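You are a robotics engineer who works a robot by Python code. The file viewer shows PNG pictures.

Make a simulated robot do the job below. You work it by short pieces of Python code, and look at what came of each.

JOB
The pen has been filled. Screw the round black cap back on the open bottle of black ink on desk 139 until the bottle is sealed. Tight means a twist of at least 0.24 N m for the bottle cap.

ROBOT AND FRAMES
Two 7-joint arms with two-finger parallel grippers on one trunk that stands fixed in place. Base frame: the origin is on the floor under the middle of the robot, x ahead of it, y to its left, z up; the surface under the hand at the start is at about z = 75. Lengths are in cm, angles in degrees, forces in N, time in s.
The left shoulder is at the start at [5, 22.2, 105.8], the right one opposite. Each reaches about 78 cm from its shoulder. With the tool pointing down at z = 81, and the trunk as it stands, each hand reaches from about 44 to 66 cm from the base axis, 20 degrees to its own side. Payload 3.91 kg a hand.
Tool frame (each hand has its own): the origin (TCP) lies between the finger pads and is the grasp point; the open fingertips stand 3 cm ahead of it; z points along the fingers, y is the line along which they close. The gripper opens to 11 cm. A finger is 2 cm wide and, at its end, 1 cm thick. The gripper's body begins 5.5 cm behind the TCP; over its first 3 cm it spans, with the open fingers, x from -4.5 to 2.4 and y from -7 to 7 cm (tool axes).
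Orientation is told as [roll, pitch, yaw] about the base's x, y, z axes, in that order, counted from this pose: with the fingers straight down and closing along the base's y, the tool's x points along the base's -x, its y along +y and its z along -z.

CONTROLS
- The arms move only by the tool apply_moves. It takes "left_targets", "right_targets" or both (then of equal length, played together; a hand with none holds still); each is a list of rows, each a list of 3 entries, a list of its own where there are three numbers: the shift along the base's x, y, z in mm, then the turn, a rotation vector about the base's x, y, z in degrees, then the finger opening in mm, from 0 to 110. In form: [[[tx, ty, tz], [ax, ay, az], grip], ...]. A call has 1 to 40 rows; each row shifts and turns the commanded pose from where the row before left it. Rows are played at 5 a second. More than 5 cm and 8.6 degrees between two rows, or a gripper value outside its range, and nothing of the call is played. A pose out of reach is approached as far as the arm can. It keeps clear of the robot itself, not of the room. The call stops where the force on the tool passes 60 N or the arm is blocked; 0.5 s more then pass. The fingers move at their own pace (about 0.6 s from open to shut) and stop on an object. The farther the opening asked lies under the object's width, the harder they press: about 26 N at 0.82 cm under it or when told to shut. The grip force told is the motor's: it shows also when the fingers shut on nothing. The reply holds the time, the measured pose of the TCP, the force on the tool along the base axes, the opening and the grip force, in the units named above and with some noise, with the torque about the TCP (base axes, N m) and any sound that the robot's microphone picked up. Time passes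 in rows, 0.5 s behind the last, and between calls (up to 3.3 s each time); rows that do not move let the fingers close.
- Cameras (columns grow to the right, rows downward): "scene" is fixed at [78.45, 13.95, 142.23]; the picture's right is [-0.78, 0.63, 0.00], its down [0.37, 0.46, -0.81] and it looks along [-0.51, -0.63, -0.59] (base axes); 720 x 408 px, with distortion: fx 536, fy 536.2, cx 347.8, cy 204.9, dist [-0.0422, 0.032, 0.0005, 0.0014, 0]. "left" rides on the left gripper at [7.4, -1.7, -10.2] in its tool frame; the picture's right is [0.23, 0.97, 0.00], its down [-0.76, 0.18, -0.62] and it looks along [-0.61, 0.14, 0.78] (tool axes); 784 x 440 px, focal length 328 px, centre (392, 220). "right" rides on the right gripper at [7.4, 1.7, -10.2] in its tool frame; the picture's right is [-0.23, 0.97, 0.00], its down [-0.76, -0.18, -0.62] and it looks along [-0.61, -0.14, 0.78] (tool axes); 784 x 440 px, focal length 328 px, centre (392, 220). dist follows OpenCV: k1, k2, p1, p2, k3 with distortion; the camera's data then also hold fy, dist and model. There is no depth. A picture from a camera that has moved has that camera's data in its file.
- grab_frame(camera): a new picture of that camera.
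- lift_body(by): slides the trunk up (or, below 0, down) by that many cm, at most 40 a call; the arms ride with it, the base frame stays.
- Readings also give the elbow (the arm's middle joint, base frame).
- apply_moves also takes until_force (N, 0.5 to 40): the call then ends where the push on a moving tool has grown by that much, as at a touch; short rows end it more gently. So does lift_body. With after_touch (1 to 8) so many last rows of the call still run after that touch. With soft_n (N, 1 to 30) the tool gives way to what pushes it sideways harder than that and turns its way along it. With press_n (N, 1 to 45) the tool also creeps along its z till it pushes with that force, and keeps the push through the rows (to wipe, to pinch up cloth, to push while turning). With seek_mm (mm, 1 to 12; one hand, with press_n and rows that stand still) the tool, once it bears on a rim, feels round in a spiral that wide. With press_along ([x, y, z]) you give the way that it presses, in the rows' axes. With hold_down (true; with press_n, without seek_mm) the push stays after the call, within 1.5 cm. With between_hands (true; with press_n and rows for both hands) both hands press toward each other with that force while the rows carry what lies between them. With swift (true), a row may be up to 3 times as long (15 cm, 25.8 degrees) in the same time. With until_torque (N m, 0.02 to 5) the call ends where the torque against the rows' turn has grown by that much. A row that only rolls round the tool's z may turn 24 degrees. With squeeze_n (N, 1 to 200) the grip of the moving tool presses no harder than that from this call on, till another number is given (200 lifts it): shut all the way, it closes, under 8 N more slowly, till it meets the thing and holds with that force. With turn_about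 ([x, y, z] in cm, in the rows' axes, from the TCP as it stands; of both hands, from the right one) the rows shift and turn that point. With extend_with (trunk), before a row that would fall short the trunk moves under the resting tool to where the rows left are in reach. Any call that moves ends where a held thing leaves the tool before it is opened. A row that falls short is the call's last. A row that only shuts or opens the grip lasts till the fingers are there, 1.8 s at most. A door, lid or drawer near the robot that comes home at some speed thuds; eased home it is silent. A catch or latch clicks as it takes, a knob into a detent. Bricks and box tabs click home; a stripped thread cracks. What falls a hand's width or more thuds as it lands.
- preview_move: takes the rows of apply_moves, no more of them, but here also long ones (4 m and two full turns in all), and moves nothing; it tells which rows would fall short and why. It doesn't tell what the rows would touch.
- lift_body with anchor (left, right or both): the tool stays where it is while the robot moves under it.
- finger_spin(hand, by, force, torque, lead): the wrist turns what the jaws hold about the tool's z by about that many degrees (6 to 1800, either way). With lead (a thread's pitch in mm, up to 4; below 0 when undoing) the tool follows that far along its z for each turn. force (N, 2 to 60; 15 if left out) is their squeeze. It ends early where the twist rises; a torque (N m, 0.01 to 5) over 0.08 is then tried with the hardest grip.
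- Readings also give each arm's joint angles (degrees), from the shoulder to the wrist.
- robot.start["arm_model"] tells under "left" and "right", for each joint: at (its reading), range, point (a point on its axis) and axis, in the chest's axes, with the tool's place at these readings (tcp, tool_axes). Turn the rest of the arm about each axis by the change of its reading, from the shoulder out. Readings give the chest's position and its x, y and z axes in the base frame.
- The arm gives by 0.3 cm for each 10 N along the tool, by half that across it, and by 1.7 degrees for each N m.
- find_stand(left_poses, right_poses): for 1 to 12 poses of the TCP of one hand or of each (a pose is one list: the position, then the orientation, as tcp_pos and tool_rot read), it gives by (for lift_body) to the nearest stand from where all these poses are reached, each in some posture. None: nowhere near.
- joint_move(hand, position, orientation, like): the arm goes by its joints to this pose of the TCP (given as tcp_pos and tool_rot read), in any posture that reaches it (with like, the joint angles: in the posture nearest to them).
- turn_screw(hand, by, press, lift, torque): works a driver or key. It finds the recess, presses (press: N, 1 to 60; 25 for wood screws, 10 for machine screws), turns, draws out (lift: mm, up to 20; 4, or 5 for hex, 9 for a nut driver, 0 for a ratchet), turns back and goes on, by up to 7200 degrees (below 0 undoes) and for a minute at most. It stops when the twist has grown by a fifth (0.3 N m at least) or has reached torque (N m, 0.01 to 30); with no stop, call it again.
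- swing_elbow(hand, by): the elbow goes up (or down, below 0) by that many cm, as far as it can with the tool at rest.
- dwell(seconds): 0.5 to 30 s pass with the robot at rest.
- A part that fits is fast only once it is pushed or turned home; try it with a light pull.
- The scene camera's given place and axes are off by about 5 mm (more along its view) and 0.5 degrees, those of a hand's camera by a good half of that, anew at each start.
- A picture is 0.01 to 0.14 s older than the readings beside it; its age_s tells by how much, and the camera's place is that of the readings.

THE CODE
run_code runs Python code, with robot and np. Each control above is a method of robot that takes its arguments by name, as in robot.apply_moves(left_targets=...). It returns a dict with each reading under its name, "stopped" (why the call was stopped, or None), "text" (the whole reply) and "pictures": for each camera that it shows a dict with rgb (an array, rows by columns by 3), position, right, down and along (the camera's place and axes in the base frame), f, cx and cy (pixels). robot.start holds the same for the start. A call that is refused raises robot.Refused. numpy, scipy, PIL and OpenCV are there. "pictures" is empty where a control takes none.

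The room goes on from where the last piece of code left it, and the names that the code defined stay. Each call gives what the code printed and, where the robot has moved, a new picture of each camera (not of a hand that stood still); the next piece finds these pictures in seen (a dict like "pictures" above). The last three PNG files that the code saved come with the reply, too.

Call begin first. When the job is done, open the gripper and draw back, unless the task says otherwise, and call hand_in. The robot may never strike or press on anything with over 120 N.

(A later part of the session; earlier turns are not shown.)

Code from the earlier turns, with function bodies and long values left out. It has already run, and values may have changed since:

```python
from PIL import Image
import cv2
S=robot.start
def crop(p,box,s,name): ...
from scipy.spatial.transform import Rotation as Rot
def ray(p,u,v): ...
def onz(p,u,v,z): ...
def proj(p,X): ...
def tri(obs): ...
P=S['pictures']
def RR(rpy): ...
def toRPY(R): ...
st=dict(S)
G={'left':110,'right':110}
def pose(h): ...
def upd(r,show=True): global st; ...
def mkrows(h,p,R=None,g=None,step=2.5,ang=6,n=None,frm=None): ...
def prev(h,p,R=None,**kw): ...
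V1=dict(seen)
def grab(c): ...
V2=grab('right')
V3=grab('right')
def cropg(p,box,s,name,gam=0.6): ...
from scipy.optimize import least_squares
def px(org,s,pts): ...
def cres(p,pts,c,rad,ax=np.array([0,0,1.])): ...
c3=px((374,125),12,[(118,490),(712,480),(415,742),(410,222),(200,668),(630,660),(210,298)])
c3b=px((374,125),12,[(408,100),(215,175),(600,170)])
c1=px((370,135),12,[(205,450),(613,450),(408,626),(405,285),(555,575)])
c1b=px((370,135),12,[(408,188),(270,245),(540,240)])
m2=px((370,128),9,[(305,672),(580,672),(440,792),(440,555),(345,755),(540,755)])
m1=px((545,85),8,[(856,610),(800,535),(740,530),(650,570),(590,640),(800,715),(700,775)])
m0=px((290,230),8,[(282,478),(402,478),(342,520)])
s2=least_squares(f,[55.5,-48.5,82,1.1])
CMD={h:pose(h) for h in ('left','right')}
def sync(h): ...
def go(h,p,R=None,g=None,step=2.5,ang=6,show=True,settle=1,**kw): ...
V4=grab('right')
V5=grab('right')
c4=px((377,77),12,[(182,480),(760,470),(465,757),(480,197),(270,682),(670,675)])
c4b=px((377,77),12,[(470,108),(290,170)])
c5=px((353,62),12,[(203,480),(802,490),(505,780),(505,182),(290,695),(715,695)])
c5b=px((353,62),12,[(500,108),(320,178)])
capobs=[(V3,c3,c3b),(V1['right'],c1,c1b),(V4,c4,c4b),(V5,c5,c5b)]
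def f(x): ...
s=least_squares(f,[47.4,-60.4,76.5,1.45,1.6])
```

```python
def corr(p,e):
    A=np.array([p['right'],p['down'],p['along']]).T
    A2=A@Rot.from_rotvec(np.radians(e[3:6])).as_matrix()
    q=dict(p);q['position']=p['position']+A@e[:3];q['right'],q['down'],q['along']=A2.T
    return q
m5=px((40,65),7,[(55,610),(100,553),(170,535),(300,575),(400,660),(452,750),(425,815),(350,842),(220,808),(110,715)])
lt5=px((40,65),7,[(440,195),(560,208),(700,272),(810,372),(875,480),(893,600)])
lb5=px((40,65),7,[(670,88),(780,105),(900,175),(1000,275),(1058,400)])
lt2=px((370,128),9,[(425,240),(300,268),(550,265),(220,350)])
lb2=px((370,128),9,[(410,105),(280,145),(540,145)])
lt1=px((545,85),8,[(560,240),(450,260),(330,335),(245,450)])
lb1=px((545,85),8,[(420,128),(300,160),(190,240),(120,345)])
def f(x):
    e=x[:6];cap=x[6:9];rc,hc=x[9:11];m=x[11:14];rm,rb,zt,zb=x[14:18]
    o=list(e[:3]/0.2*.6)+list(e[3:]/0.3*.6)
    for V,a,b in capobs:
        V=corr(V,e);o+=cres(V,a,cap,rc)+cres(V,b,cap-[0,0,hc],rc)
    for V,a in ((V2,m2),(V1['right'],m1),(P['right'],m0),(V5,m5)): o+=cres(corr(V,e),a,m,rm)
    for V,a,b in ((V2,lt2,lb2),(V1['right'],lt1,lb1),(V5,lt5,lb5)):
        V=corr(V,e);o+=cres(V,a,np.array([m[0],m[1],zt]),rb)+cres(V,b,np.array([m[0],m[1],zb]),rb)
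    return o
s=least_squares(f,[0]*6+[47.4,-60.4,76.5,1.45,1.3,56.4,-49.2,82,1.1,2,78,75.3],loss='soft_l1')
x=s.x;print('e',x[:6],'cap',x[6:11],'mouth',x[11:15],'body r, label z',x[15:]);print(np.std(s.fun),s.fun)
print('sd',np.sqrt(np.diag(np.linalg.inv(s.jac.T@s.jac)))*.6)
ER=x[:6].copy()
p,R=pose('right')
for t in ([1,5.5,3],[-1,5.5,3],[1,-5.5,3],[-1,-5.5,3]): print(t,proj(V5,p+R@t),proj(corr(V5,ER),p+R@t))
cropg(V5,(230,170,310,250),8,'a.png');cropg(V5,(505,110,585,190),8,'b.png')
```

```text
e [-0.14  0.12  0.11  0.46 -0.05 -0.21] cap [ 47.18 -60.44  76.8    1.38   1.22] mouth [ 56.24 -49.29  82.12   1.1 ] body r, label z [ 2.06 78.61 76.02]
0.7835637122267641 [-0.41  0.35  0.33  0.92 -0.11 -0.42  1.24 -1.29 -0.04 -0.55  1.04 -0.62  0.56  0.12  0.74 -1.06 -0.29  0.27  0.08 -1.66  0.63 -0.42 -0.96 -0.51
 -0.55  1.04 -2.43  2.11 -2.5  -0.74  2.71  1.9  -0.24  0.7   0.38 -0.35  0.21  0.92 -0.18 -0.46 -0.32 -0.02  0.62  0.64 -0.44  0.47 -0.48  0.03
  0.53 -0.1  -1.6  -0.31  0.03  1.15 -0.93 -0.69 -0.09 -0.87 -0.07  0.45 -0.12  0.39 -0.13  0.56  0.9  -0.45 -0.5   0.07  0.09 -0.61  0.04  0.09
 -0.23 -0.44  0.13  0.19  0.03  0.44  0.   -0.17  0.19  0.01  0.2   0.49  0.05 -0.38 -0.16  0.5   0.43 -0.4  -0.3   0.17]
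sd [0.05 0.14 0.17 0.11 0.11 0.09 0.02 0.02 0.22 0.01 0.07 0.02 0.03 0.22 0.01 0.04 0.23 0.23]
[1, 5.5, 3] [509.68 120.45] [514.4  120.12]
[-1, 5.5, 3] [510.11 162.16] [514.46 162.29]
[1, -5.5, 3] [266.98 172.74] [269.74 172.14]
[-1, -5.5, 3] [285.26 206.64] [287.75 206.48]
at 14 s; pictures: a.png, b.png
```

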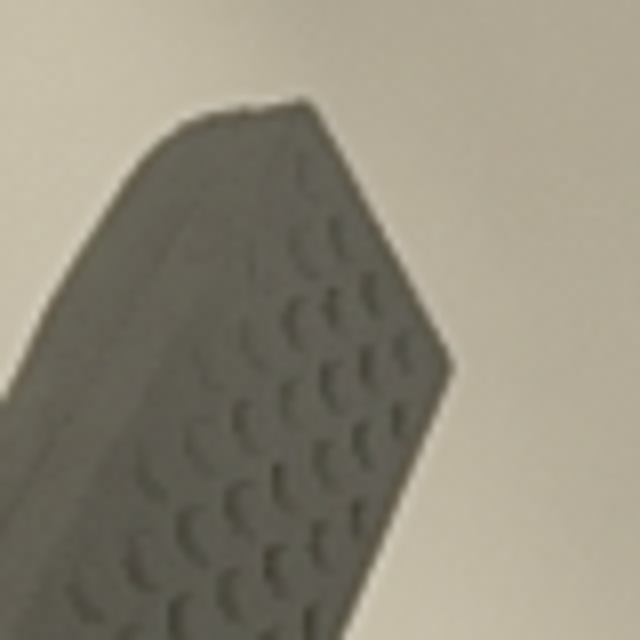

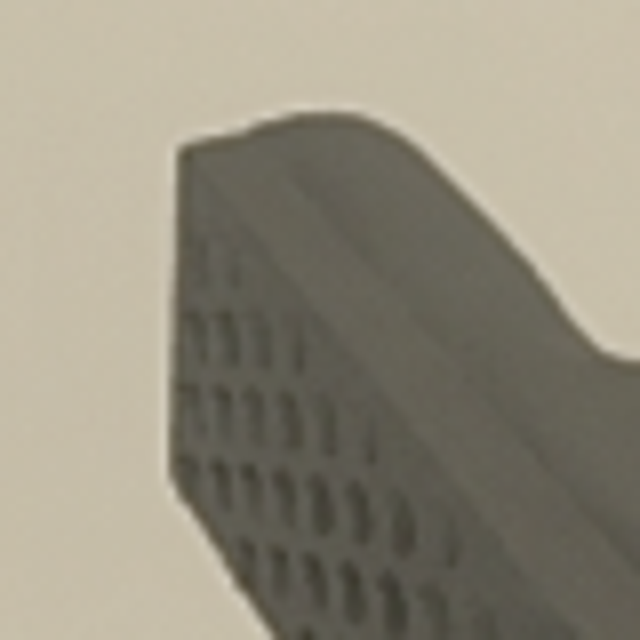

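```python
r=go('right',[47.18,-60.44,81.5],RR([0,0,-135]),g=46)
V6=grab('right')
def frame(z,x):
    z=np.array(z,float);z/=np.linalg.norm(z);x=np.array(x,float);x-=z*(x@z);x/=np.linalg.norm(x)
    return np.array([x,np.cross(z,x),z]).T
AP=np.array([1,-1,0])/2**.5
RLd=frame(AP,[0,0,-1]);RLu=frame(AP,[0,0,1])
print(toRPY(RLd),toRPY(RLu))
rows=mkrows('left',[42,-19,95],RLd,n=10)
for sg in (1,-1):
    rr=rows+[[[0,0,0],list(AP*20*sg),110]]*9+[[[0,0,-170],[0,0,0],110]]
    print(sg,robot.preview_move(left_targets=rr)['text'])
def circ(p,c,rad,ax=(0,0,1),n=72):
    ax=np.array(ax,float);a=np.cross(ax,[1,0.1,0.2]);a/=np.linalg.norm(a);b=np.cross(ax,a)
    return np.array([proj(p,np.array(c)+rad*(np.cos(t)*a+np.sin(t)*b)) for t in np.linspace(0,2*np.pi,n)])
def over(p,curves,box,s,name,gam=0.6):
    a=(255*(p['rgb']/255.)**gam).astype(np.uint8)
    im=np.array(Image.fromarray(a).crop(box).resize(((box[2]-box[0])*s,(box[3]-box[1])*s),Image.BICUBIC))
    for c in curves:
        for u,v in c: cv2.circle(im,(int((u+.5-box[0])*s),int((v+.5-box[1])*s)),2,(255,0,0),-1)
    Image.fromarray(im).save(name)
Vc=corr(V6,ER)
over(V6,[circ(Vc,x[6:9],x[9]),circ(Vc,x[6:9]-[0,0,x[10]],x[9])],(300,90,480,230),6,'a.png')
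```

```text
t 15.3 stopped None
  left [40.05, -4.39, 100.69] [-0.1, -0.1, 0.0] F [-0.3, 0.0, -0.4] T [0.01, 0.01, 0.02] w 11.0 ff 0.1 q [99.6, 4.7, -75.8, 84.3, 98.4, -105.7, 82.0]
  right [46.87, -60.02, 83.68] [0.4, 0.5, -178.2] F [0.1, -0.7, -0.2] T [0.02, -0.01, 0.01] w 4.56 ff 0.0 q [-66.5, 132.9, 3.9, 41.6, -22.6, 66.3, -36.0]
   ['right hand out of reach, approached as far as the arm can: row 6 (row 6: joint 1 at its end (1 is at the shoulder); short by 0.3 cm and 3.0 degrees)', "right joints allow a turn about the tool's z of: [210.0, -140.0]"]
solution.py:74: UserWarning: Gimbal lock detected. Setting third angle to zero since it is not possible to uniquely determine all angles.
[-45. -90.   0.] [-135.   90.    0.]
1 every row is in reach
-1 left hand would fall short: row 18, 19, 20 (row 18: the arm would meet the robot's body; short by 0.0 cm and 13.0 degrees; another posture of the arm reaches the last pose; with extend_with the robot looks for a place from which the rows are in reach)
at 15 s; pictures: scene, right, a.png
```

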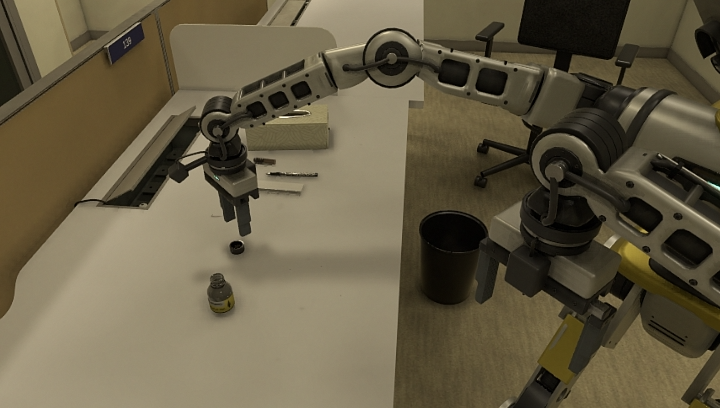

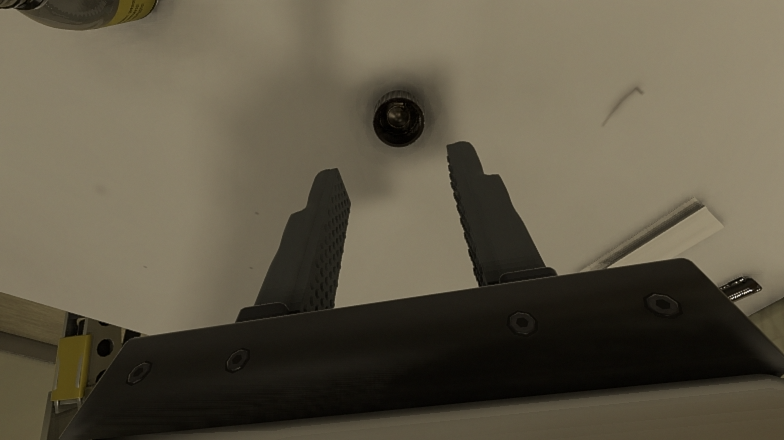

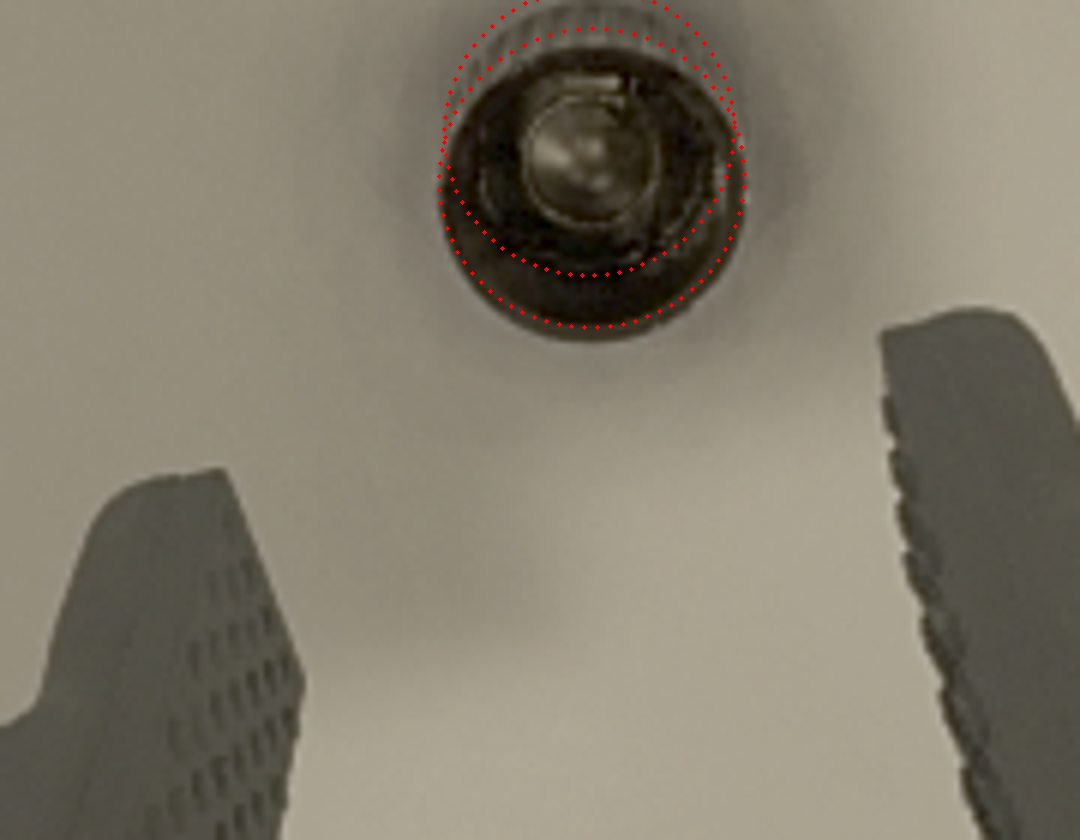

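```python
def go(h,p,R=None,g=None,step=2.5,ang=6,show=True,settle=1,**kw):
    rows=mkrows(h,p,R,g,step,ang,frm=CMD[h])
    if g is not None: G[h]=g
    rows+= [[[0,0,0],[0,0,0],float(G[h])]]*settle
    for i in range(0,len(rows),40):
        r=robot.apply_moves(**{h+'_targets':rows[i:i+40]},**kw); upd(r,show)
        if r['stopped'] or 'out of reach' in r['text']:
            sync(h); r['bad']=True; print('!! ended early',r['stopped']); return r
    CMD[h]=(np.array(p,float),CMD[h][1] if R is None else R)
    r['bad']=False
    return r
upd(robot.lift_body(by=-7,anchor='right'))
sync('left');sync('right')
prev('right',[47.18,-60.44,77.5],RR([0,0,-135]))
print(st['chest position'],st['right_elbow'])
```

```text
t 17.0 stopped None
  left [40.11, -4.37, 93.49] [-0.1, -0.1, 0.0] F [0.4, -0.5, -0.1] T [0.0, -0.02, 0.01] w 11.0 ff 0.0 q [99.9, 4.6, -75.6, 84.1, 98.6, -105.9, 82.0]
  right [46.84, -60.03, 83.7] [0.4, 0.4, -178.3] F [-0.4, 0.6, 0.6] T [0.0, -0.02, -0.03] w 4.56 ff 0.1 q [-56.9, 134.4, -0.1, 41.2, -23.9, 74.1, -35.6]
right hand would fall short: row 8 (row 8: joint 1 at its end (1 is at the shoulder); short by 0.7 cm and 4.0 degrees; another posture of the arm reaches the last pose; with extend_with the robot looks for a place from which the rows are in reach)
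[-0.02, -0.01, 98.88] [23.61, -43.15, 108.58]
at 17 s; pictures: scene, left
```

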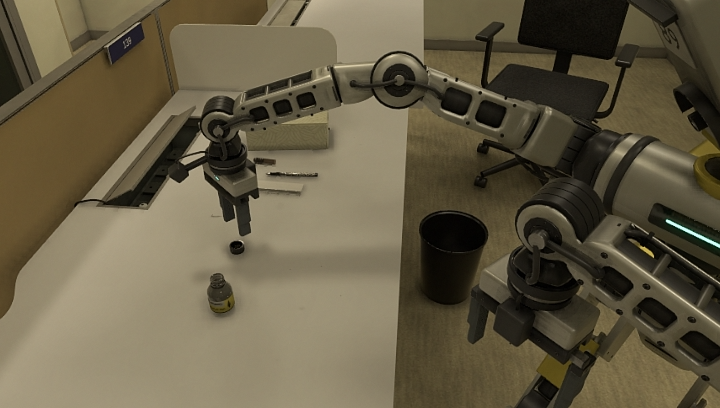

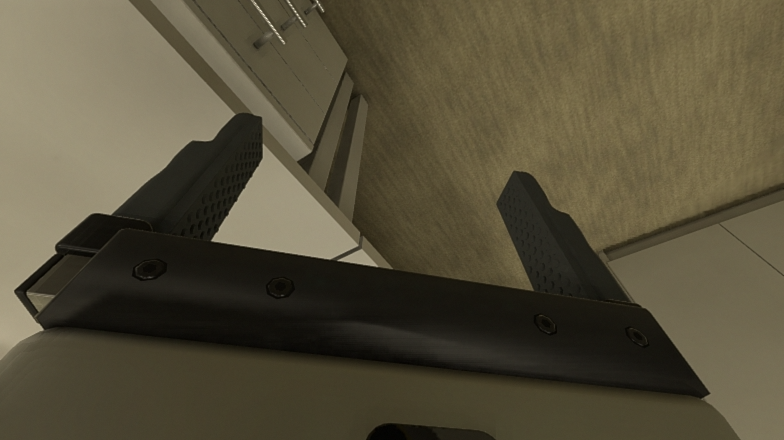

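```python
AM=S['arm_model']
def fk(h,q,cz):
    m=AM[h];R=np.eye(3);t=np.zeros(3);pts=[]
    for i in range(7):
        a=np.array(m['axis'][i]);a=a/np.linalg.norm(a);c=np.array(m['point'][i])
        pts.append(R@c+t+[0,0,cz])
        Ri=Rot.from_rotvec(a*np.radians(q[i]-m['at'][i])).as_matrix()
        t=R@(c-Ri@c)+t;R=R@Ri
    return R@np.array(m['tcp'])+t+[0,0,cz],R@np.array(m['tool_axes']).T,np.array(pts)
print(fk('right',st['right_joint angles'],st['chest position'][2])[:2],pose('right'))
def ik(h,p,R,cz,q0,w=0.02):
    rg=np.array(AM[h]['range']);mid=rg.mean(1);hw=(rg[:,1]-rg[:,0])/2
    def f(q):
        a,B,_=fk(h,q,cz)
        return np.r_[(a-p)*3,np.degrees(Rot.from_matrix(B@R.T).as_rotvec()),w*10*((q-mid)/hw)**3]
    s=least_squares(f,np.clip(q0,rg[:,0]+.1,rg[:,1]-.1),bounds=(rg[:,0],rg[:,1]),max_nfev=60)
    return s.x,np.linalg.norm(s.fun[:6]),fk(h,s.x,cz)[2][3]
for cz in (99,94):
  for q0 in (st['right_joint angles'],[80,40,60,50,-80,80,0],[100,40,120,50,0,80,0]):
    for p in ([47.2,-60.4,77.5],[56.2,-49.3,79.5],[45,-22,83]):
        q,e,el=ik('right',np.array(p),RR([0,0,-135]),cz,q0);print(cz,p,q.round(),round(e,2),el)
```

```text
(array([ 46.65, -60.07,  83.72]), array([[ 1.  ,  0.03,  0.01],
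       [ 0.03, -1.  , -0.01],
       [ 0.01,  0.01, -1.  ]])) (array([ 46.84, -60.03,  83.7 ]), array([[ 1.  ,  0.03,  0.01],
       [ 0.03, -1.  , -0.01],
       [ 0.01,  0.01, -1.  ]]))
99 [47.2, -60.4, 77.5] [-66. 134.   0.  40. -18.  67. -81.] 1.36 [ 24.87 -43.46 105.65]
99 [56.2, -49.3, 79.5] [-66. 147.   7.  44. -21.  66. -65.] 4.49 [ 28.73 -38.24 107.39]
99 [45, -22, 83] [-54. 140.  46. 102. -65.  68.   1.] 0.0 [ 24.96 -40.25 111.9 ]
99 [47.2, -60.4, 77.5] [ 80.  59. -74.  36. -99.  90. -69.] 0.01 [ 21.74 -46.8   96.62]
99 [56.2, -49.3, 79.5] [  86.   41.  -77.   26. -101.   92.  -60.] 0.01 [ 28.85 -40.11  97.84]
99 [45, -22, 83] [ 95.  49. -91. 102. -86.  92.   7.] 0.01 [ 25.82 -43.52 100.76]
99 [47.2, -60.4, 77.5] [  94.   26.  110.   36.   70.   81. -104.] 0.01 [ 30.97 -36.84 100.35]
99 [56.2, -49.3, 79.5] [ 92.  15. 101.  26.  79.  87. -86.] 0.0 [ 33.22 -31.87  99.67]
99 [45, -22, 83] [132. -23. 147.  95.  51.  64. -86.] 10.26 [ 26.9  -11.59 116.25]
94 [47.2, -60.4, 77.5] [-64. 131.  16.  36. -36.  78. -77.] 0.0 [ 23.57 -44.47 101.08]
94 [56.2, -49.3, 79.5] [-66. 147.  13.  35. -25.  77. -66.] 2.14 [ 28.82 -38.07 102.46]
94 [45, -22, 83] [-49. 140.  49. 100. -61.  75.  -1.] 0.0 [ 23.72 -40.38 108.49]
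94 [47.2, -60.4, 77.5] [  88.   59.  -77.   36. -100.   96.  -69.] 0.01 [ 21.86 -46.83  93.88]
94 [56.2, -49.3, 79.5] [ 93.  40. -83.  24. -97.  96. -61.] 0.01 [ 29.13 -39.68  95.7 ]
94 [45, -22, 83] [106.  48. -96. 100. -79.  94.   6.] 0.0 [ 25.53 -43.15  99.54]
94 [47.2, -60.4, 77.5] [ 102.   26.  110.   36.   63.   84. -103.] 0.0 [ 30.59 -36.88  98.53]
94 [56.2, -49.3, 79.5] [ 98.  16. 101.  24.  75.  91. -85.] 0.0 [ 32.86 -32.36  97.34]
94 [45, -22, 83] [138. -23. 147.  93.  46.  70. -82.] 9.61 [ 24.88 -11.59 113.55]
at 17 s; pictures: none, as the robot has not moved
```

```python
r=go('right',[45,-58,95],RR([0,0,-160]),show=False)
r=go('right',[33,-45,103],RR([0,0,-135]))
if not r['bad']:
    q,e,el=ik('right',np.array([36,-45,100]),RR([0,0,-135]),st['chest position'][2],[95,49,-91,102,-86,92,7]);print(q,e,el)
    try:
        upd(robot.joint_move(hand='right',position=[36,-45,100],orientation=[0,0,-135],like=list(map(float,q))))
        sync('right')
    except robot.Refused as ex: print('refused',ex)
```

```text
t 20.5 stopped None
  left [40.11, -4.45, 93.61] [-0.1, -0.1, 0.0] F [0.1, 0.5, -0.1] T [0.01, 0.0, 0.02] w 11.0 ff 0.0 q [99.8, 4.6, -75.6, 84.1, 98.6, -105.9, 82.0]
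  right [32.93, -45.0, 102.91] [0.2, -0.4, -135.2] F [-0.5, 0.2, -0.6] T [-0.01, 0.0, 0.01] w 4.56 ff 0.1 q [7.9, 133.5, -3.1, 94.3, -46.9, 92.7, -43.7]
   ["right joints allow a turn about the tool's z of: [220.0, -140.0]"]
[ 149.45   75.04 -122.26   92.41  -74.63  115.    -28.41] 0.0020793104150842504 [ 10.66 -50.54 106.35]
t 25.6 stopped None
  left [40.1, -4.45, 93.61] [-0.1, -0.1, 0.0] F [0.0, -0.8, -0.4] T [0.01, 0.0, 0.0] w 11.0 ff 0.0 q [99.9, 4.6, -75.7, 84.1, 98.6, -105.9, 82.0]
  right [35.96, -45.05, 100.1] [0.1, 0.1, -135.0] F [0.6, -0.7, 0.0] T [0.0, -0.01, 0.02] w 4.56 ff 0.1 q [148.8, 75.3, -121.2, 92.3, -74.8, 115.3, -28.5]
at 26 s; pictures: scene, right
```

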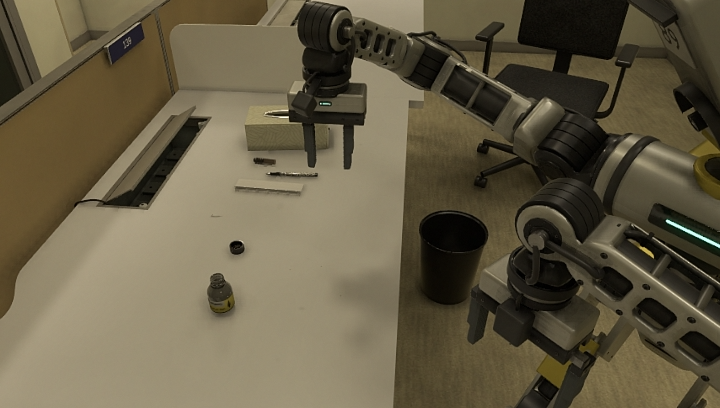

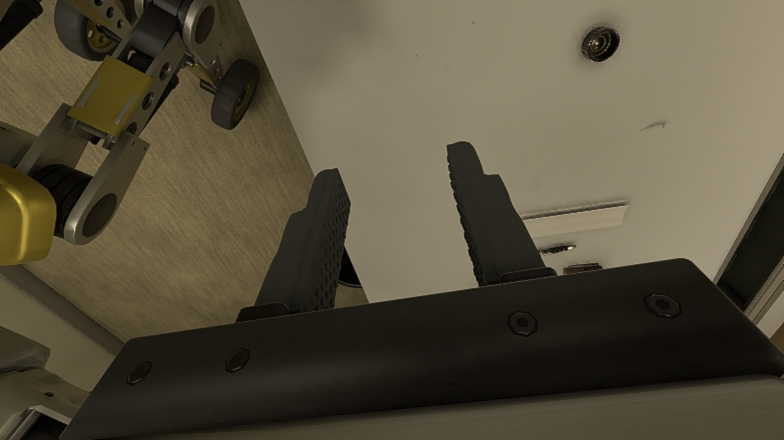

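```python
upd(robot.lift_body(by=3,anchor='right'),False);sync('left');sync('right')
r=prev('right',[47.18,-60.44,77.5],RR([0,0,-135]))
if 'every row' in r['text']:
    r=go('right',[47.18,-60.44,86],RR([0,0,-135]),show=False)
    r=go('right',[47.18,-60.44,81],RR([0,0,-135]),settle=2)
    V7=grab('right');Vc=corr(V7,ER)
    over(V7,[circ(Vc,x[6:9],x[9]),circ(Vc,x[6:9]-[0,0,x[10]],x[9])],(310,90,490,230),6,'a.png')
```

```text
every row is in reach
t 30.3 stopped None
  left [40.09, -4.28, 96.57] [-0.1, -0.1, 0.0] F [-0.3, 0.1, -0.7] T [0.01, 0.02, 0.0] w 11.0 ff 0.0 q [99.9, 4.6, -75.7, 84.2, 98.6, -105.8, 82.0]
  right [47.16, -60.46, 80.69] [0.1, 0.2, -134.9] F [0.2, 1.2, 0.0] T [0.02, 0.0, -0.03] w 4.56 ff 0.0 q [98.9, 58.5, -119.3, 36.0, -69.3, 81.2, -70.3]
   ["right joints allow a turn about the tool's z of: [240.0, -100.0]"]
at 30 s; pictures: scene, right, left, a.png
```

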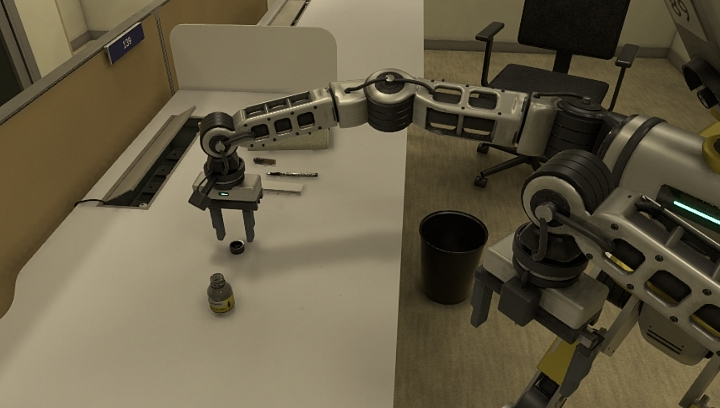

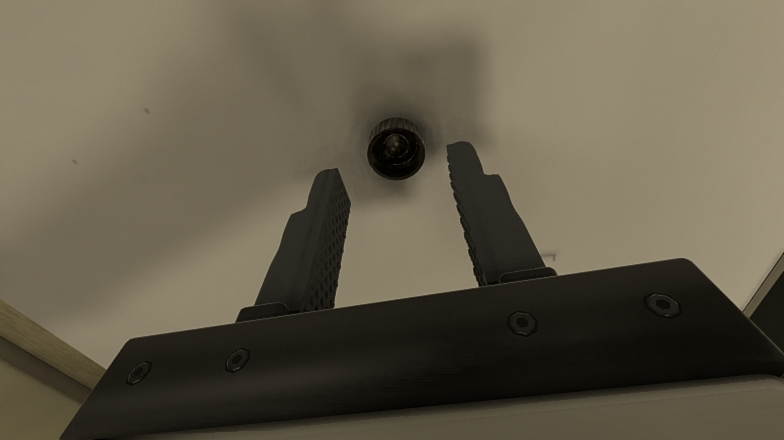

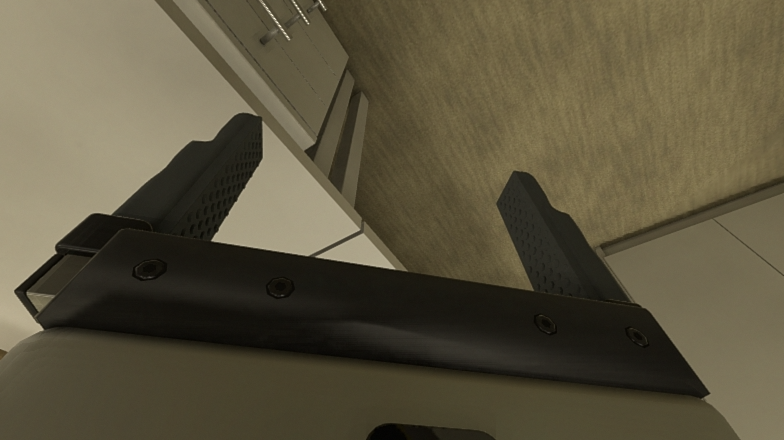

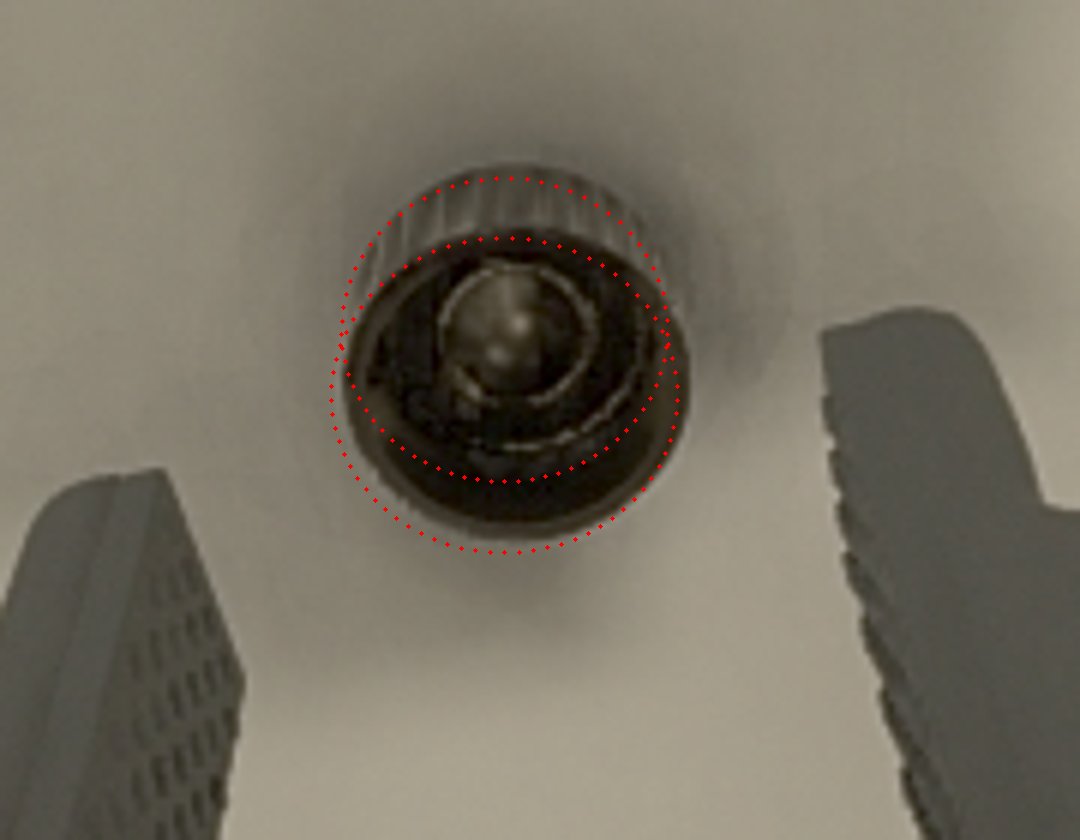

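```python
r=go('right',[47.22,-60.44,79.6],step=1,show=False)
r=go('right',[47.22,-60.44,77.0],step=0.12,until_force=2.5)
```

```text
t 34.5 stopped stopped in row 15 (right hand): the force on the tool changed by as much as was asked; the commanded pose now lies on the row's line, as far along as the tool got
  left [40.1, -4.28, 96.56] [-0.1, -0.1, 0.0] F [-0.8, -0.5, -1.0] T [0.01, 0.0, 0.03] w 11.0 ff 0.0 q [99.9, 4.6, -75.7, 84.2, 98.6, -105.8, 82.0]
  right [47.37, -60.48, 78.01] [0.1, 0.1, -134.9] F [0.3, 0.0, 0.5] T [0.0, -0.03, 0.01] w 4.56 ff 0.1 q [94.1, 57.3, -118.2, 34.0, -67.7, 78.3, -71.3]
   ["right joints allow a turn about the tool's z of: [240.0, -100.0]", "stopped in row 15 (right hand): the force on the tool changed by as much as was asked; the commanded pose now lies on the row's line, as far along as the tool got"]
!! ended early stopped in row 15 (right hand): the force on the tool changed by as much as was asked; the commanded pose now lies on the row's line, as far along as the tool got
at 35 s; pictures: scene, right
```

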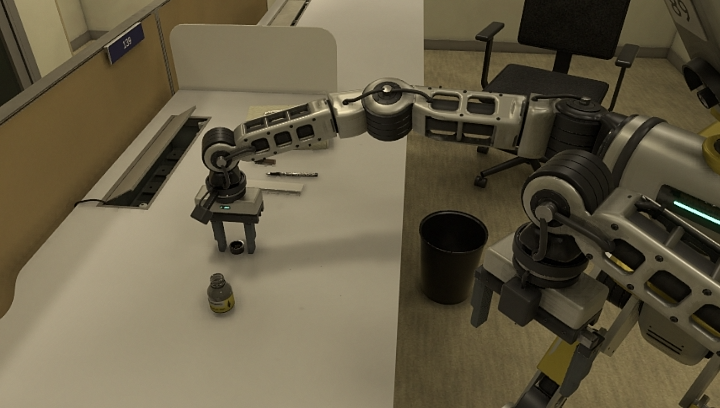

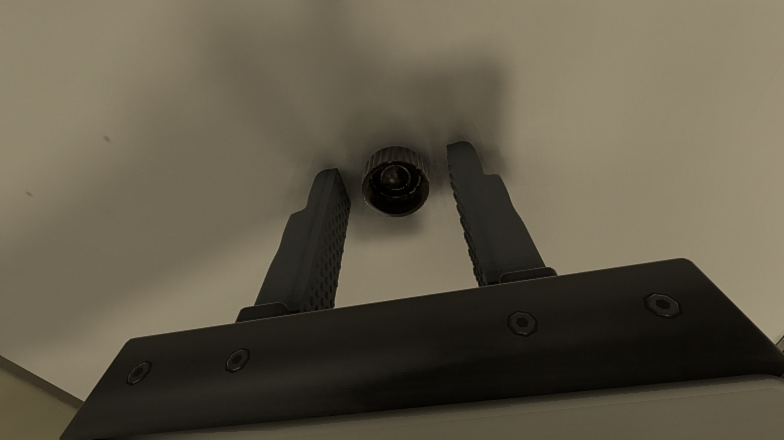

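```python
r=go('right',[47.3,-60.46,77.2],step=0.06,until_force=4)
upd(robot.dwell(seconds=0.6))
V8=grab('right');Vc=corr(V8,ER)
over(V8,[circ(Vc,x[6:9],x[9]),circ(Vc,x[6:9]-[0,0,x[10]],x[9])],(310,110,490,250),6,'a.png')
```

```text
t 35.9 stopped stopped in row 4 (right hand): the force on the tool changed by as much as was asked; the commanded pose now lies on the row's line, as far along as the tool got
  left [40.1, -4.28, 96.57] [-0.1, -0.1, 0.0] F [-0.1, 0.2, 0.6] T [0.0, -0.04, -0.02] w 11.0 ff 0.1 q [99.9, 4.6, -75.7, 84.2, 98.6, -105.8, 82.0]
  right [47.14, -60.44, 78.06] [0.1, 0.1, -134.9] F [-0.4, 0.1, -0.3] T [-0.02, -0.04, 0.02] w 4.56 ff 0.0 q [94.2, 57.6, -118.2, 34.6, -67.9, 78.2, -71.0]
   ["right joints allow a turn about the tool's z of: [240.0, -100.0]", "stopped in row 4 (right hand): the force on the tool changed by as much as was asked; the commanded pose now lies on the row's line, as far along as the tool got"]
!! ended early stopped in row 4 (right hand): the force on the tool changed by as much as was asked; the commanded pose now lies on the row's line, as far along as the tool got
t 36.5 stopped None
  left [40.1, -4.28, 96.57] [-0.1, -0.1, 0.0] F [-0.6, -0.3, 0.4] T [0.03, 0.01, 0.0] w 11.0 ff 0.1 q [99.9, 4.6, -75.7, 84.2, 98.6, -105.8, 82.0]
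  right [47.15, -60.44, 78.06] [0.1, 0.1, -135.0] F [0.1, 0.6, 0.3] T [-0.01, -0.04, 0.01] w 4.56 ff 0.1 q [94.2, 57.6, -118.2, 34.5, -67.9, 78.2, -71.0]
at 36 s; pictures: scene, a.png
```

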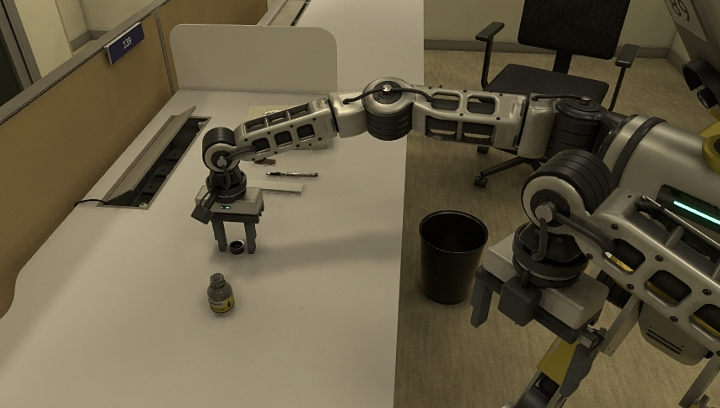

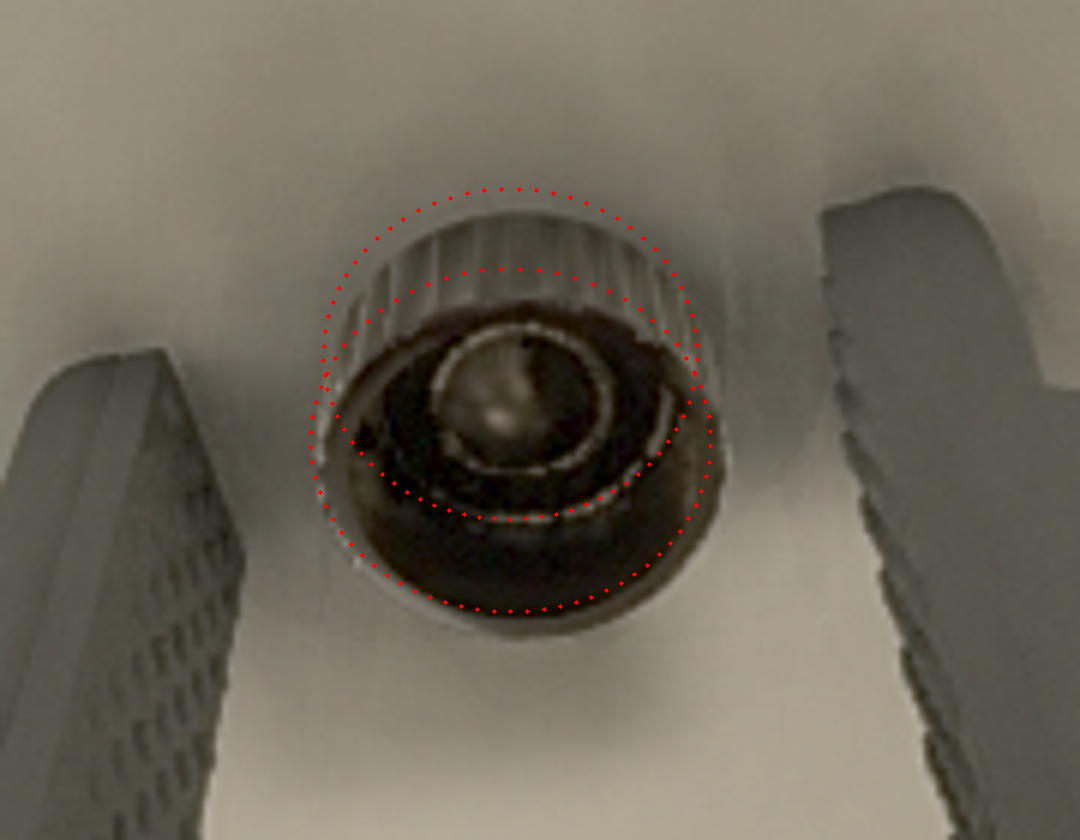

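```python
def camT(h):
    s=1 if h=='right' else -1
    p=S['pictures'][h];p0=np.array(S[h+'_tcp_pos']);R=RR(S[h+'_tool_rot'])
    return dict(position=R.T@(p['position']-p0),right=R.T@p['right'],down=R.T@p['down'],along=R.T@p['along'],f=p['f'],cx=p['cx'],cy=p['cy'])
CT={h:camT(h) for h in ('left','right')};print(CT)
fo=[(11,-1,1,(268.0,182.0)),(11,-1,-1,(286.2,215.8)),(11,1,1,(526.8,128)),(11,1,-1,(525.9,170)),
    (4.56,-1,1,(336.7,167.5)),(4.56,-1,-1,(350.5,202)),(4.56,1,1,(446.5,144.8))]
def ff(e,wx,zt,dy,C,fo):
    C=corr(C,e);o=[]
    for w,sy,sx,uv in fo: o+=list(proj(C,[sx*wx,sy*(w/2+dy),zt])-uv)
    return o
def f2(y):
    return list(np.array(f(y[:18]))*0.5)+list(np.array(ff(y[:6],*y[18:21],CT['right'],fo))*1.5)
s3=least_squares(f2,list(x)+[1,2.4,0],loss='soft_l1');y=s3.x
print('e',y[:6],'cap',y[6:11],'mouth',y[11:15],'body',y[15:18],'finger',y[18:]);print(s3.fun[-14:]/1.5)
ER=y[:6].copy();CR=corr(CT['right'],ER)
c8=px((310,110),6,[(322,470),(724,460),(525,636),(520,303),(380,583),(665,580),(400,345),(640,338)])
c8b=px((310,110),6,[(520,211),(420,238),(620,240)])
s4=least_squares(lambda z:cres(CR,c8,z[:3],z[3])+cres(CR,c8b,z[:3]+[0,0,z[4]],z[3])+[(z[3]-1.38)*50],[0,0,1.2,1.38,1.25]);print(s4.x,s4.fun)
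```

```text
{'left': {'position': array([  7.37,  -1.81, -10.21]), 'right': array([ 0.23,  0.97, -0.  ]), 'down': array([-0.76,  0.18, -0.62]), 'along': array([-0.6 ,  0.14,  0.78]), 'f': 327.8, 'cx': 392.0, 'cy': 220.0}, 'right': {'position': array([  7.42,   1.65, -10.19]), 'right': array([-0.23,  0.97,  0.  ]), 'down': array([-0.76, -0.18, -0.62]), 'along': array([-0.61, -0.14,  0.78]), 'f': 327.8, 'cx': 392.0, 'cy': 220.0}}
e [ 0.1   0.19  0.15  0.67 -0.54 -0.27] cap [ 47.21 -60.47  76.81   1.37   1.28] mouth [ 56.23 -49.29  82.12   1.1 ] body [ 2.05 78.59 75.98] finger [0.97 2.46 0.12]
[ 0.77 -0.29  0.62 -0.53  0.16  0.11  0.33 -0.03 -0.15  0.14 -0.4   1.29 -0.09  0.03]
[-0.14  0.03  1.56  1.38  1.4 ] [ 0.69  0.97 -0.05  0.09 -0.21 -0.54 -0.74 -0.18  0.16  0.29 -0.48 -0.  ]
at 36 s; pictures: none, as the robot has not moved
```

```python
def grip(h,g,n=1,show=True,**kw):
    G[h]=g
    return upd(robot.apply_moves(**{h+'_targets':[[[0,0,0],[0,0,0],float(g)]]*n},**kw),show)
p=CMD['right'][0]
r=go('right',p+[0,0,0.1],show=False)
grip('right',0,n=4,squeeze_n=15)
V9=grab('right');cropg(V9,(310,110,490,250),6,'a.png')
r=go('right',CMD['right'][0]+[0,0,4],step=1)
```

```text
t 38.9 stopped None
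  left [40.1, -4.28, 96.57] [-0.1, -0.1, 0.0] F [-0.1, -0.7, 0.8] T [0.01, -0.02, 0.02] w 11.0 ff 0.1 q [99.9, 4.6, -75.7, 84.2, 98.6, -105.8, 82.0]
  right [47.16, -60.42, 78.07] [0.0, 0.1, -134.9] F [-0.1, 0.4, -0.5] T [0.0, -0.02, 0.0] w 2.7 ff 15.3 q [94.3, 57.5, -118.3, 34.6, -68.0, 78.2, -70.9]
   ["right joints allow a turn about the tool's z of: [240.0, -100.0]"]
t 40.1 stopped None
  left [40.1, -4.29, 96.57] [-0.1, -0.1, 0.0] F [-0.1, 0.5, -0.8] T [0.03, -0.02, 0.02] w 11.0 ff 0.0 q [99.9, 4.6, -75.7, 84.2, 98.6, -105.8, 82.0]
  right [47.19, -60.31, 82.06] [0.0, 0.1, -134.9] F [0.2, 0.3, -0.9] T [-0.02, 0.0, 0.03] w 2.7 ff 15.7 q [100.2, 58.3, -118.3, 35.9, -70.9, 83.1, -70.0]
   ["right joints allow a turn about the tool's z of: [240.0, -100.0]"]
at 40 s; pictures: scene, right, a.png
```

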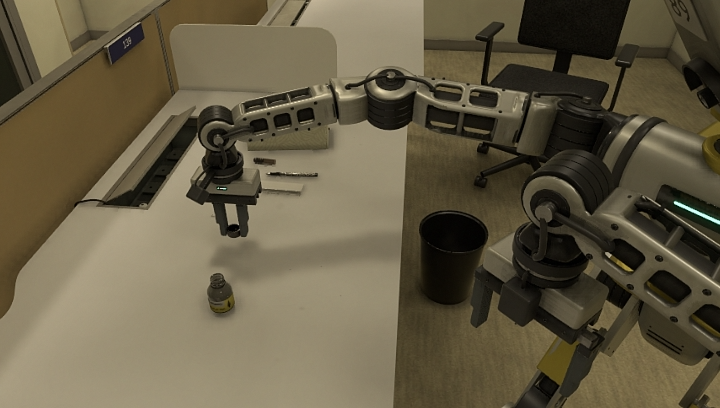

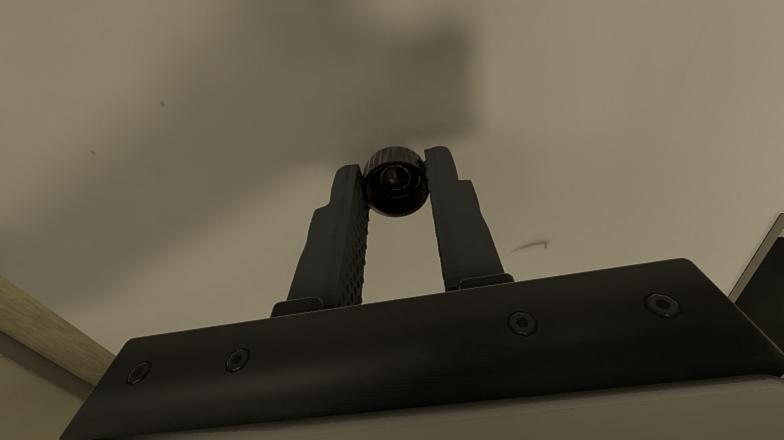

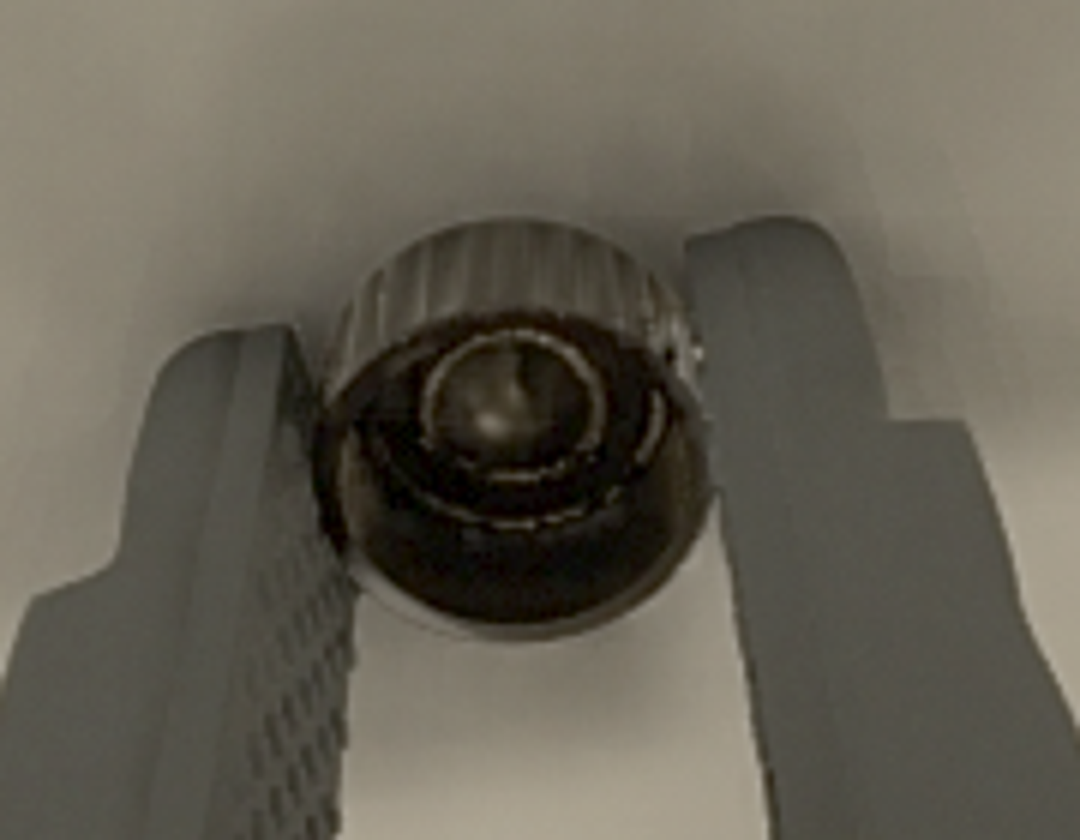

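```python
cz=st['chest position'][2];print(cz)
L0=S['pictures']['left']
for u,v in ((186,0),(300,129),(400,245)): print('edge L',onz(L0,u,v,75.5))
for u,v in ((310,0),(420,80),(520,148)): print('edge R',onz(corr(P['right'],ER),u,v,75.5))
rows=mkrows('left',[38,-18,90],RLd,n=10)
rr=rows+[[list(AP*100),[0,0,0],110]]+[[[0,0,0],list(AP*20),110]]*9+[[list(-AP*100),[0,0,0],110],[[0,30,-120],[0,0,0],110],[list(AP*100),[0,0,0],110]]
print(robot.preview_move(left_targets=rr)['text'])
q=st['left_joint angles']
for p,R in (([38,-18,90],RLd),([45,-25,90],RLd),([45,-25,90],Rot.from_rotvec(AP*np.pi/2).as_matrix()@RLd),([45,-25,90],RLu),([44,-21,78],RLu)):
    q,e,el=ik('left',np.array(p),R,cz,q);print(p,q.round(),round(e,2),el)
q=st['right_joint angles']
for p in ([46,-26,92],[46,-26,98],[45,-22,84]):
    q,e,el=ik('right',np.array(p),RR([0,0,-135]),cz,q);print(p,q.round(),round(e,2),el)
```

```text
101.78
edge L [ 39.66 -23.49  75.5 ]
edge L [ 49.63 -12.82  75.5 ]
edge L [64.36  2.5  75.5 ]
edge R [ 22.49 -40.9   75.5 ]
edge R [ 32.11 -31.91  75.5 ]
edge R [ 42.86 -21.25  75.5 ]
every row is in reach
[38, -18, 90] [ 47.   5. -81. 114. -25. -56.  66.] 0.0 [26.97 22.96 81.61]
[45, -25, 90] [ 58.  -6. -82.  89. -23. -46.  77.] 0.0 [30.03 17.04 86.4 ]
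[45, -25, 90] [ 59.  -6. -84.  89. -23. -47. -11.] 0.0 [30.43 17.13 87.03]
[45, -25, 90] [ 64.  -6. -88.  89. -23. -48. -95.] 0.0 [31.42 17.27 88.83]
[44, -21, 78] [ 44.   1. -87.  85. -48. -38. -87.] 0.0 [25.83 20.8  80.47]
[46, -26, 92] [ 113.   51. -104.   96.  -76.   93.   -2.] 0.0 [ 23.72 -44.25 109.15]
[46, -26, 98] [ 122.   48. -107.   91.  -69.   98.   -4.] 0.0 [ 23.28 -43.21 112.51]
[45, -22, 84] [ 100.   49. -101.  102.  -84.   85.    7.] 0.0 [ 25.75 -43.4  105.09]
at 40 s; pictures: scene
```

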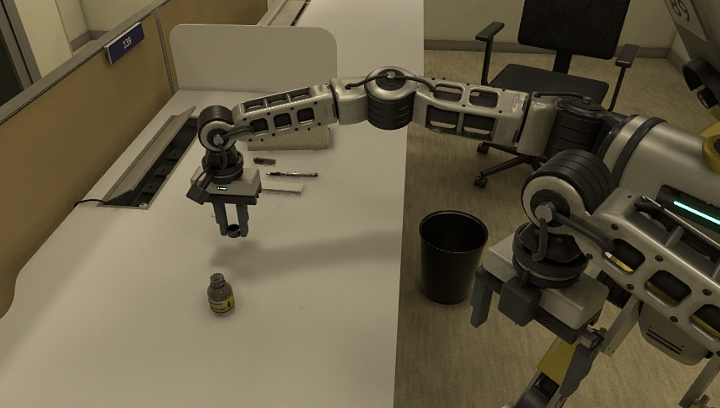

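```python
r=go('left',[38,-18,90],RLd,g=50)
H=np.array([47.,-27,90])
r=go('right',[46,-55,92],show=False)
r=go('right',H+[0,0,1.85],settle=2)
```

```text
t 44.1 stopped None
  left [38.03, -18.09, 89.76] [-62.4, -90.0, 17.4] F [1.2, -0.2, 0.8] T [-0.02, 0.02, -0.03] w 4.98 ff 0.1 q [86.2, 0.5, -112.2, 113.4, -19.2, -71.8, 109.7]
  right [47.2, -60.32, 82.04] [0.0, 0.1, -134.9] F [-0.1, -0.2, 0.0] T [-0.01, 0.0, 0.03] w 2.7 ff 15.4 q [99.6, 58.3, -118.2, 35.8, -70.7, 82.7, -70.1]
   ["left joints allow a turn about the tool's z of: [100.0, -140.0]"]
t 48.5 stopped None
  left [37.99, -18.06, 89.8] [-29.5, -89.9, -15.4] F [-1.0, 0.5, 0.4] T [-0.01, 0.0, -0.03] w 4.98 ff 0.0 q [86.6, 0.5, -111.8, 113.7, -18.6, -71.9, 109.4]
  right [47.22, -26.86, 91.7] [0.0, 0.1, -134.9] F [0.2, -0.2, 0.4] T [0.02, 0.0, -0.01] w 2.66 ff 15.3 q [118.7, 49.4, -113.6, 92.8, -71.9, 88.1, -5.9]
   ["right joints allow a turn about the tool's z of: [180.0, -160.0]"]
at 49 s; pictures: scene, right, left
```

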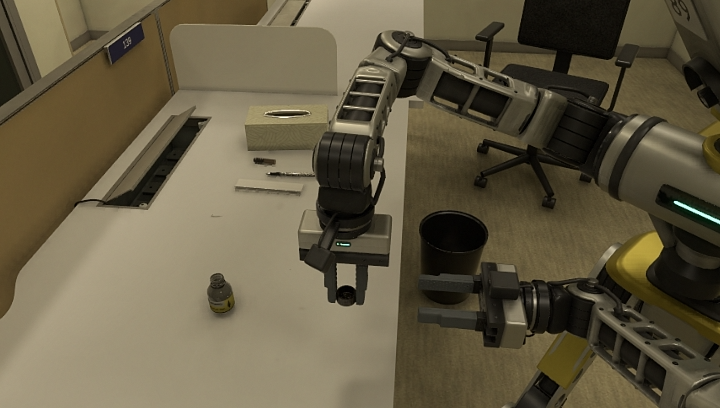

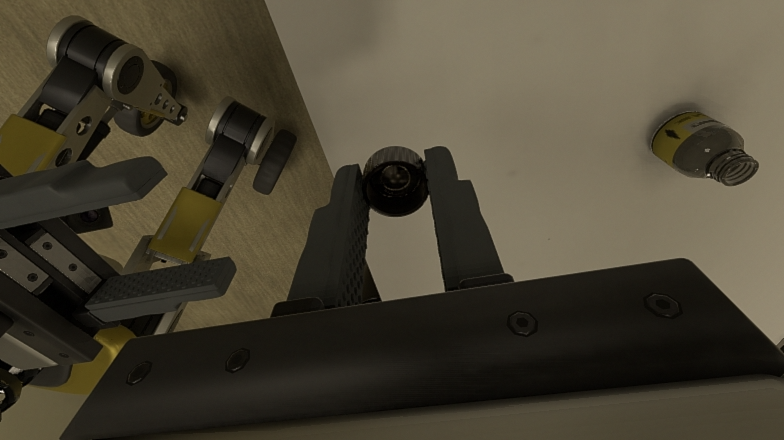

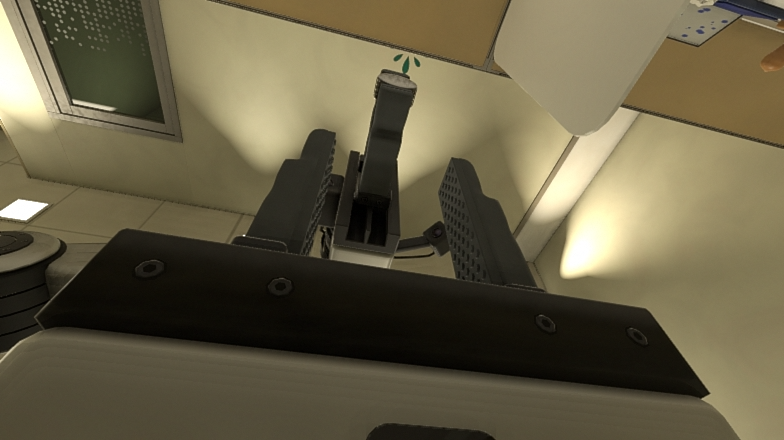

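```python
pr,Rr=pose('right');capw=pr+Rr@[0,0,1.8];print(capw)
tg=capw-AP*1.2
r=go('left',tg-AP*5+[0,0,0.15],show=False)
r=go('left',tg+[0,0,0.15],step=0.5,until_force=4,settle=0)
upd(robot.dwell(seconds=0.6))
A1=grab('right');A2=grab('left')
cropg(A1,(270,70,510,290),4,'a.png');cropg(A2,(290,100,510,280),5,'b.png');cropg(grab('scene'),(300,250,400,340),9,'c.png')
```

```text
[ 47.22 -26.86  89.9 ]
t 52.0 stopped None
  left [46.27, -26.11, 89.89] [-39.7, -89.8, -5.4] F [-0.1, 0.5, 0.3] T [-0.01, 0.01, 0.03] w 4.98 ff 0.1 q [84.5, -10.8, -108.6, 83.5, -17.6, -53.0, 112.7]
  right [47.08, -27.01, 91.85] [0.0, 0.1, -134.9] F [0.1, 0.4, -0.5] T [0.03, -0.04, 0.0] w 2.66 ff 15.1 q [119.3, 49.3, -115.4, 93.1, -71.5, 86.8, -6.0]
   ["left joints allow a turn about the tool's z of: [310.0, -140.0]"]
t 52.6 stopped None
  left [46.26, -26.08, 89.9] [-35.5, -89.9, -9.5] F [1.0, 0.3, 0.6] T [0.02, 0.01, 0.01] w 4.98 ff 0.0 q [84.6, -10.8, -108.6, 83.6, -17.6, -53.0, 112.7]
  right [47.08, -27.0, 91.85] [0.0, 0.1, -134.9] F [-0.5, 0.9, 0.6] T [0.0, -0.03, -0.03] w 2.66 ff 15.3 q [119.3, 49.3, -115.4, 93.1, -71.5, 86.8, -6.0]
at 53 s; pictures: scene, left, a.png, b.png, c.png
```

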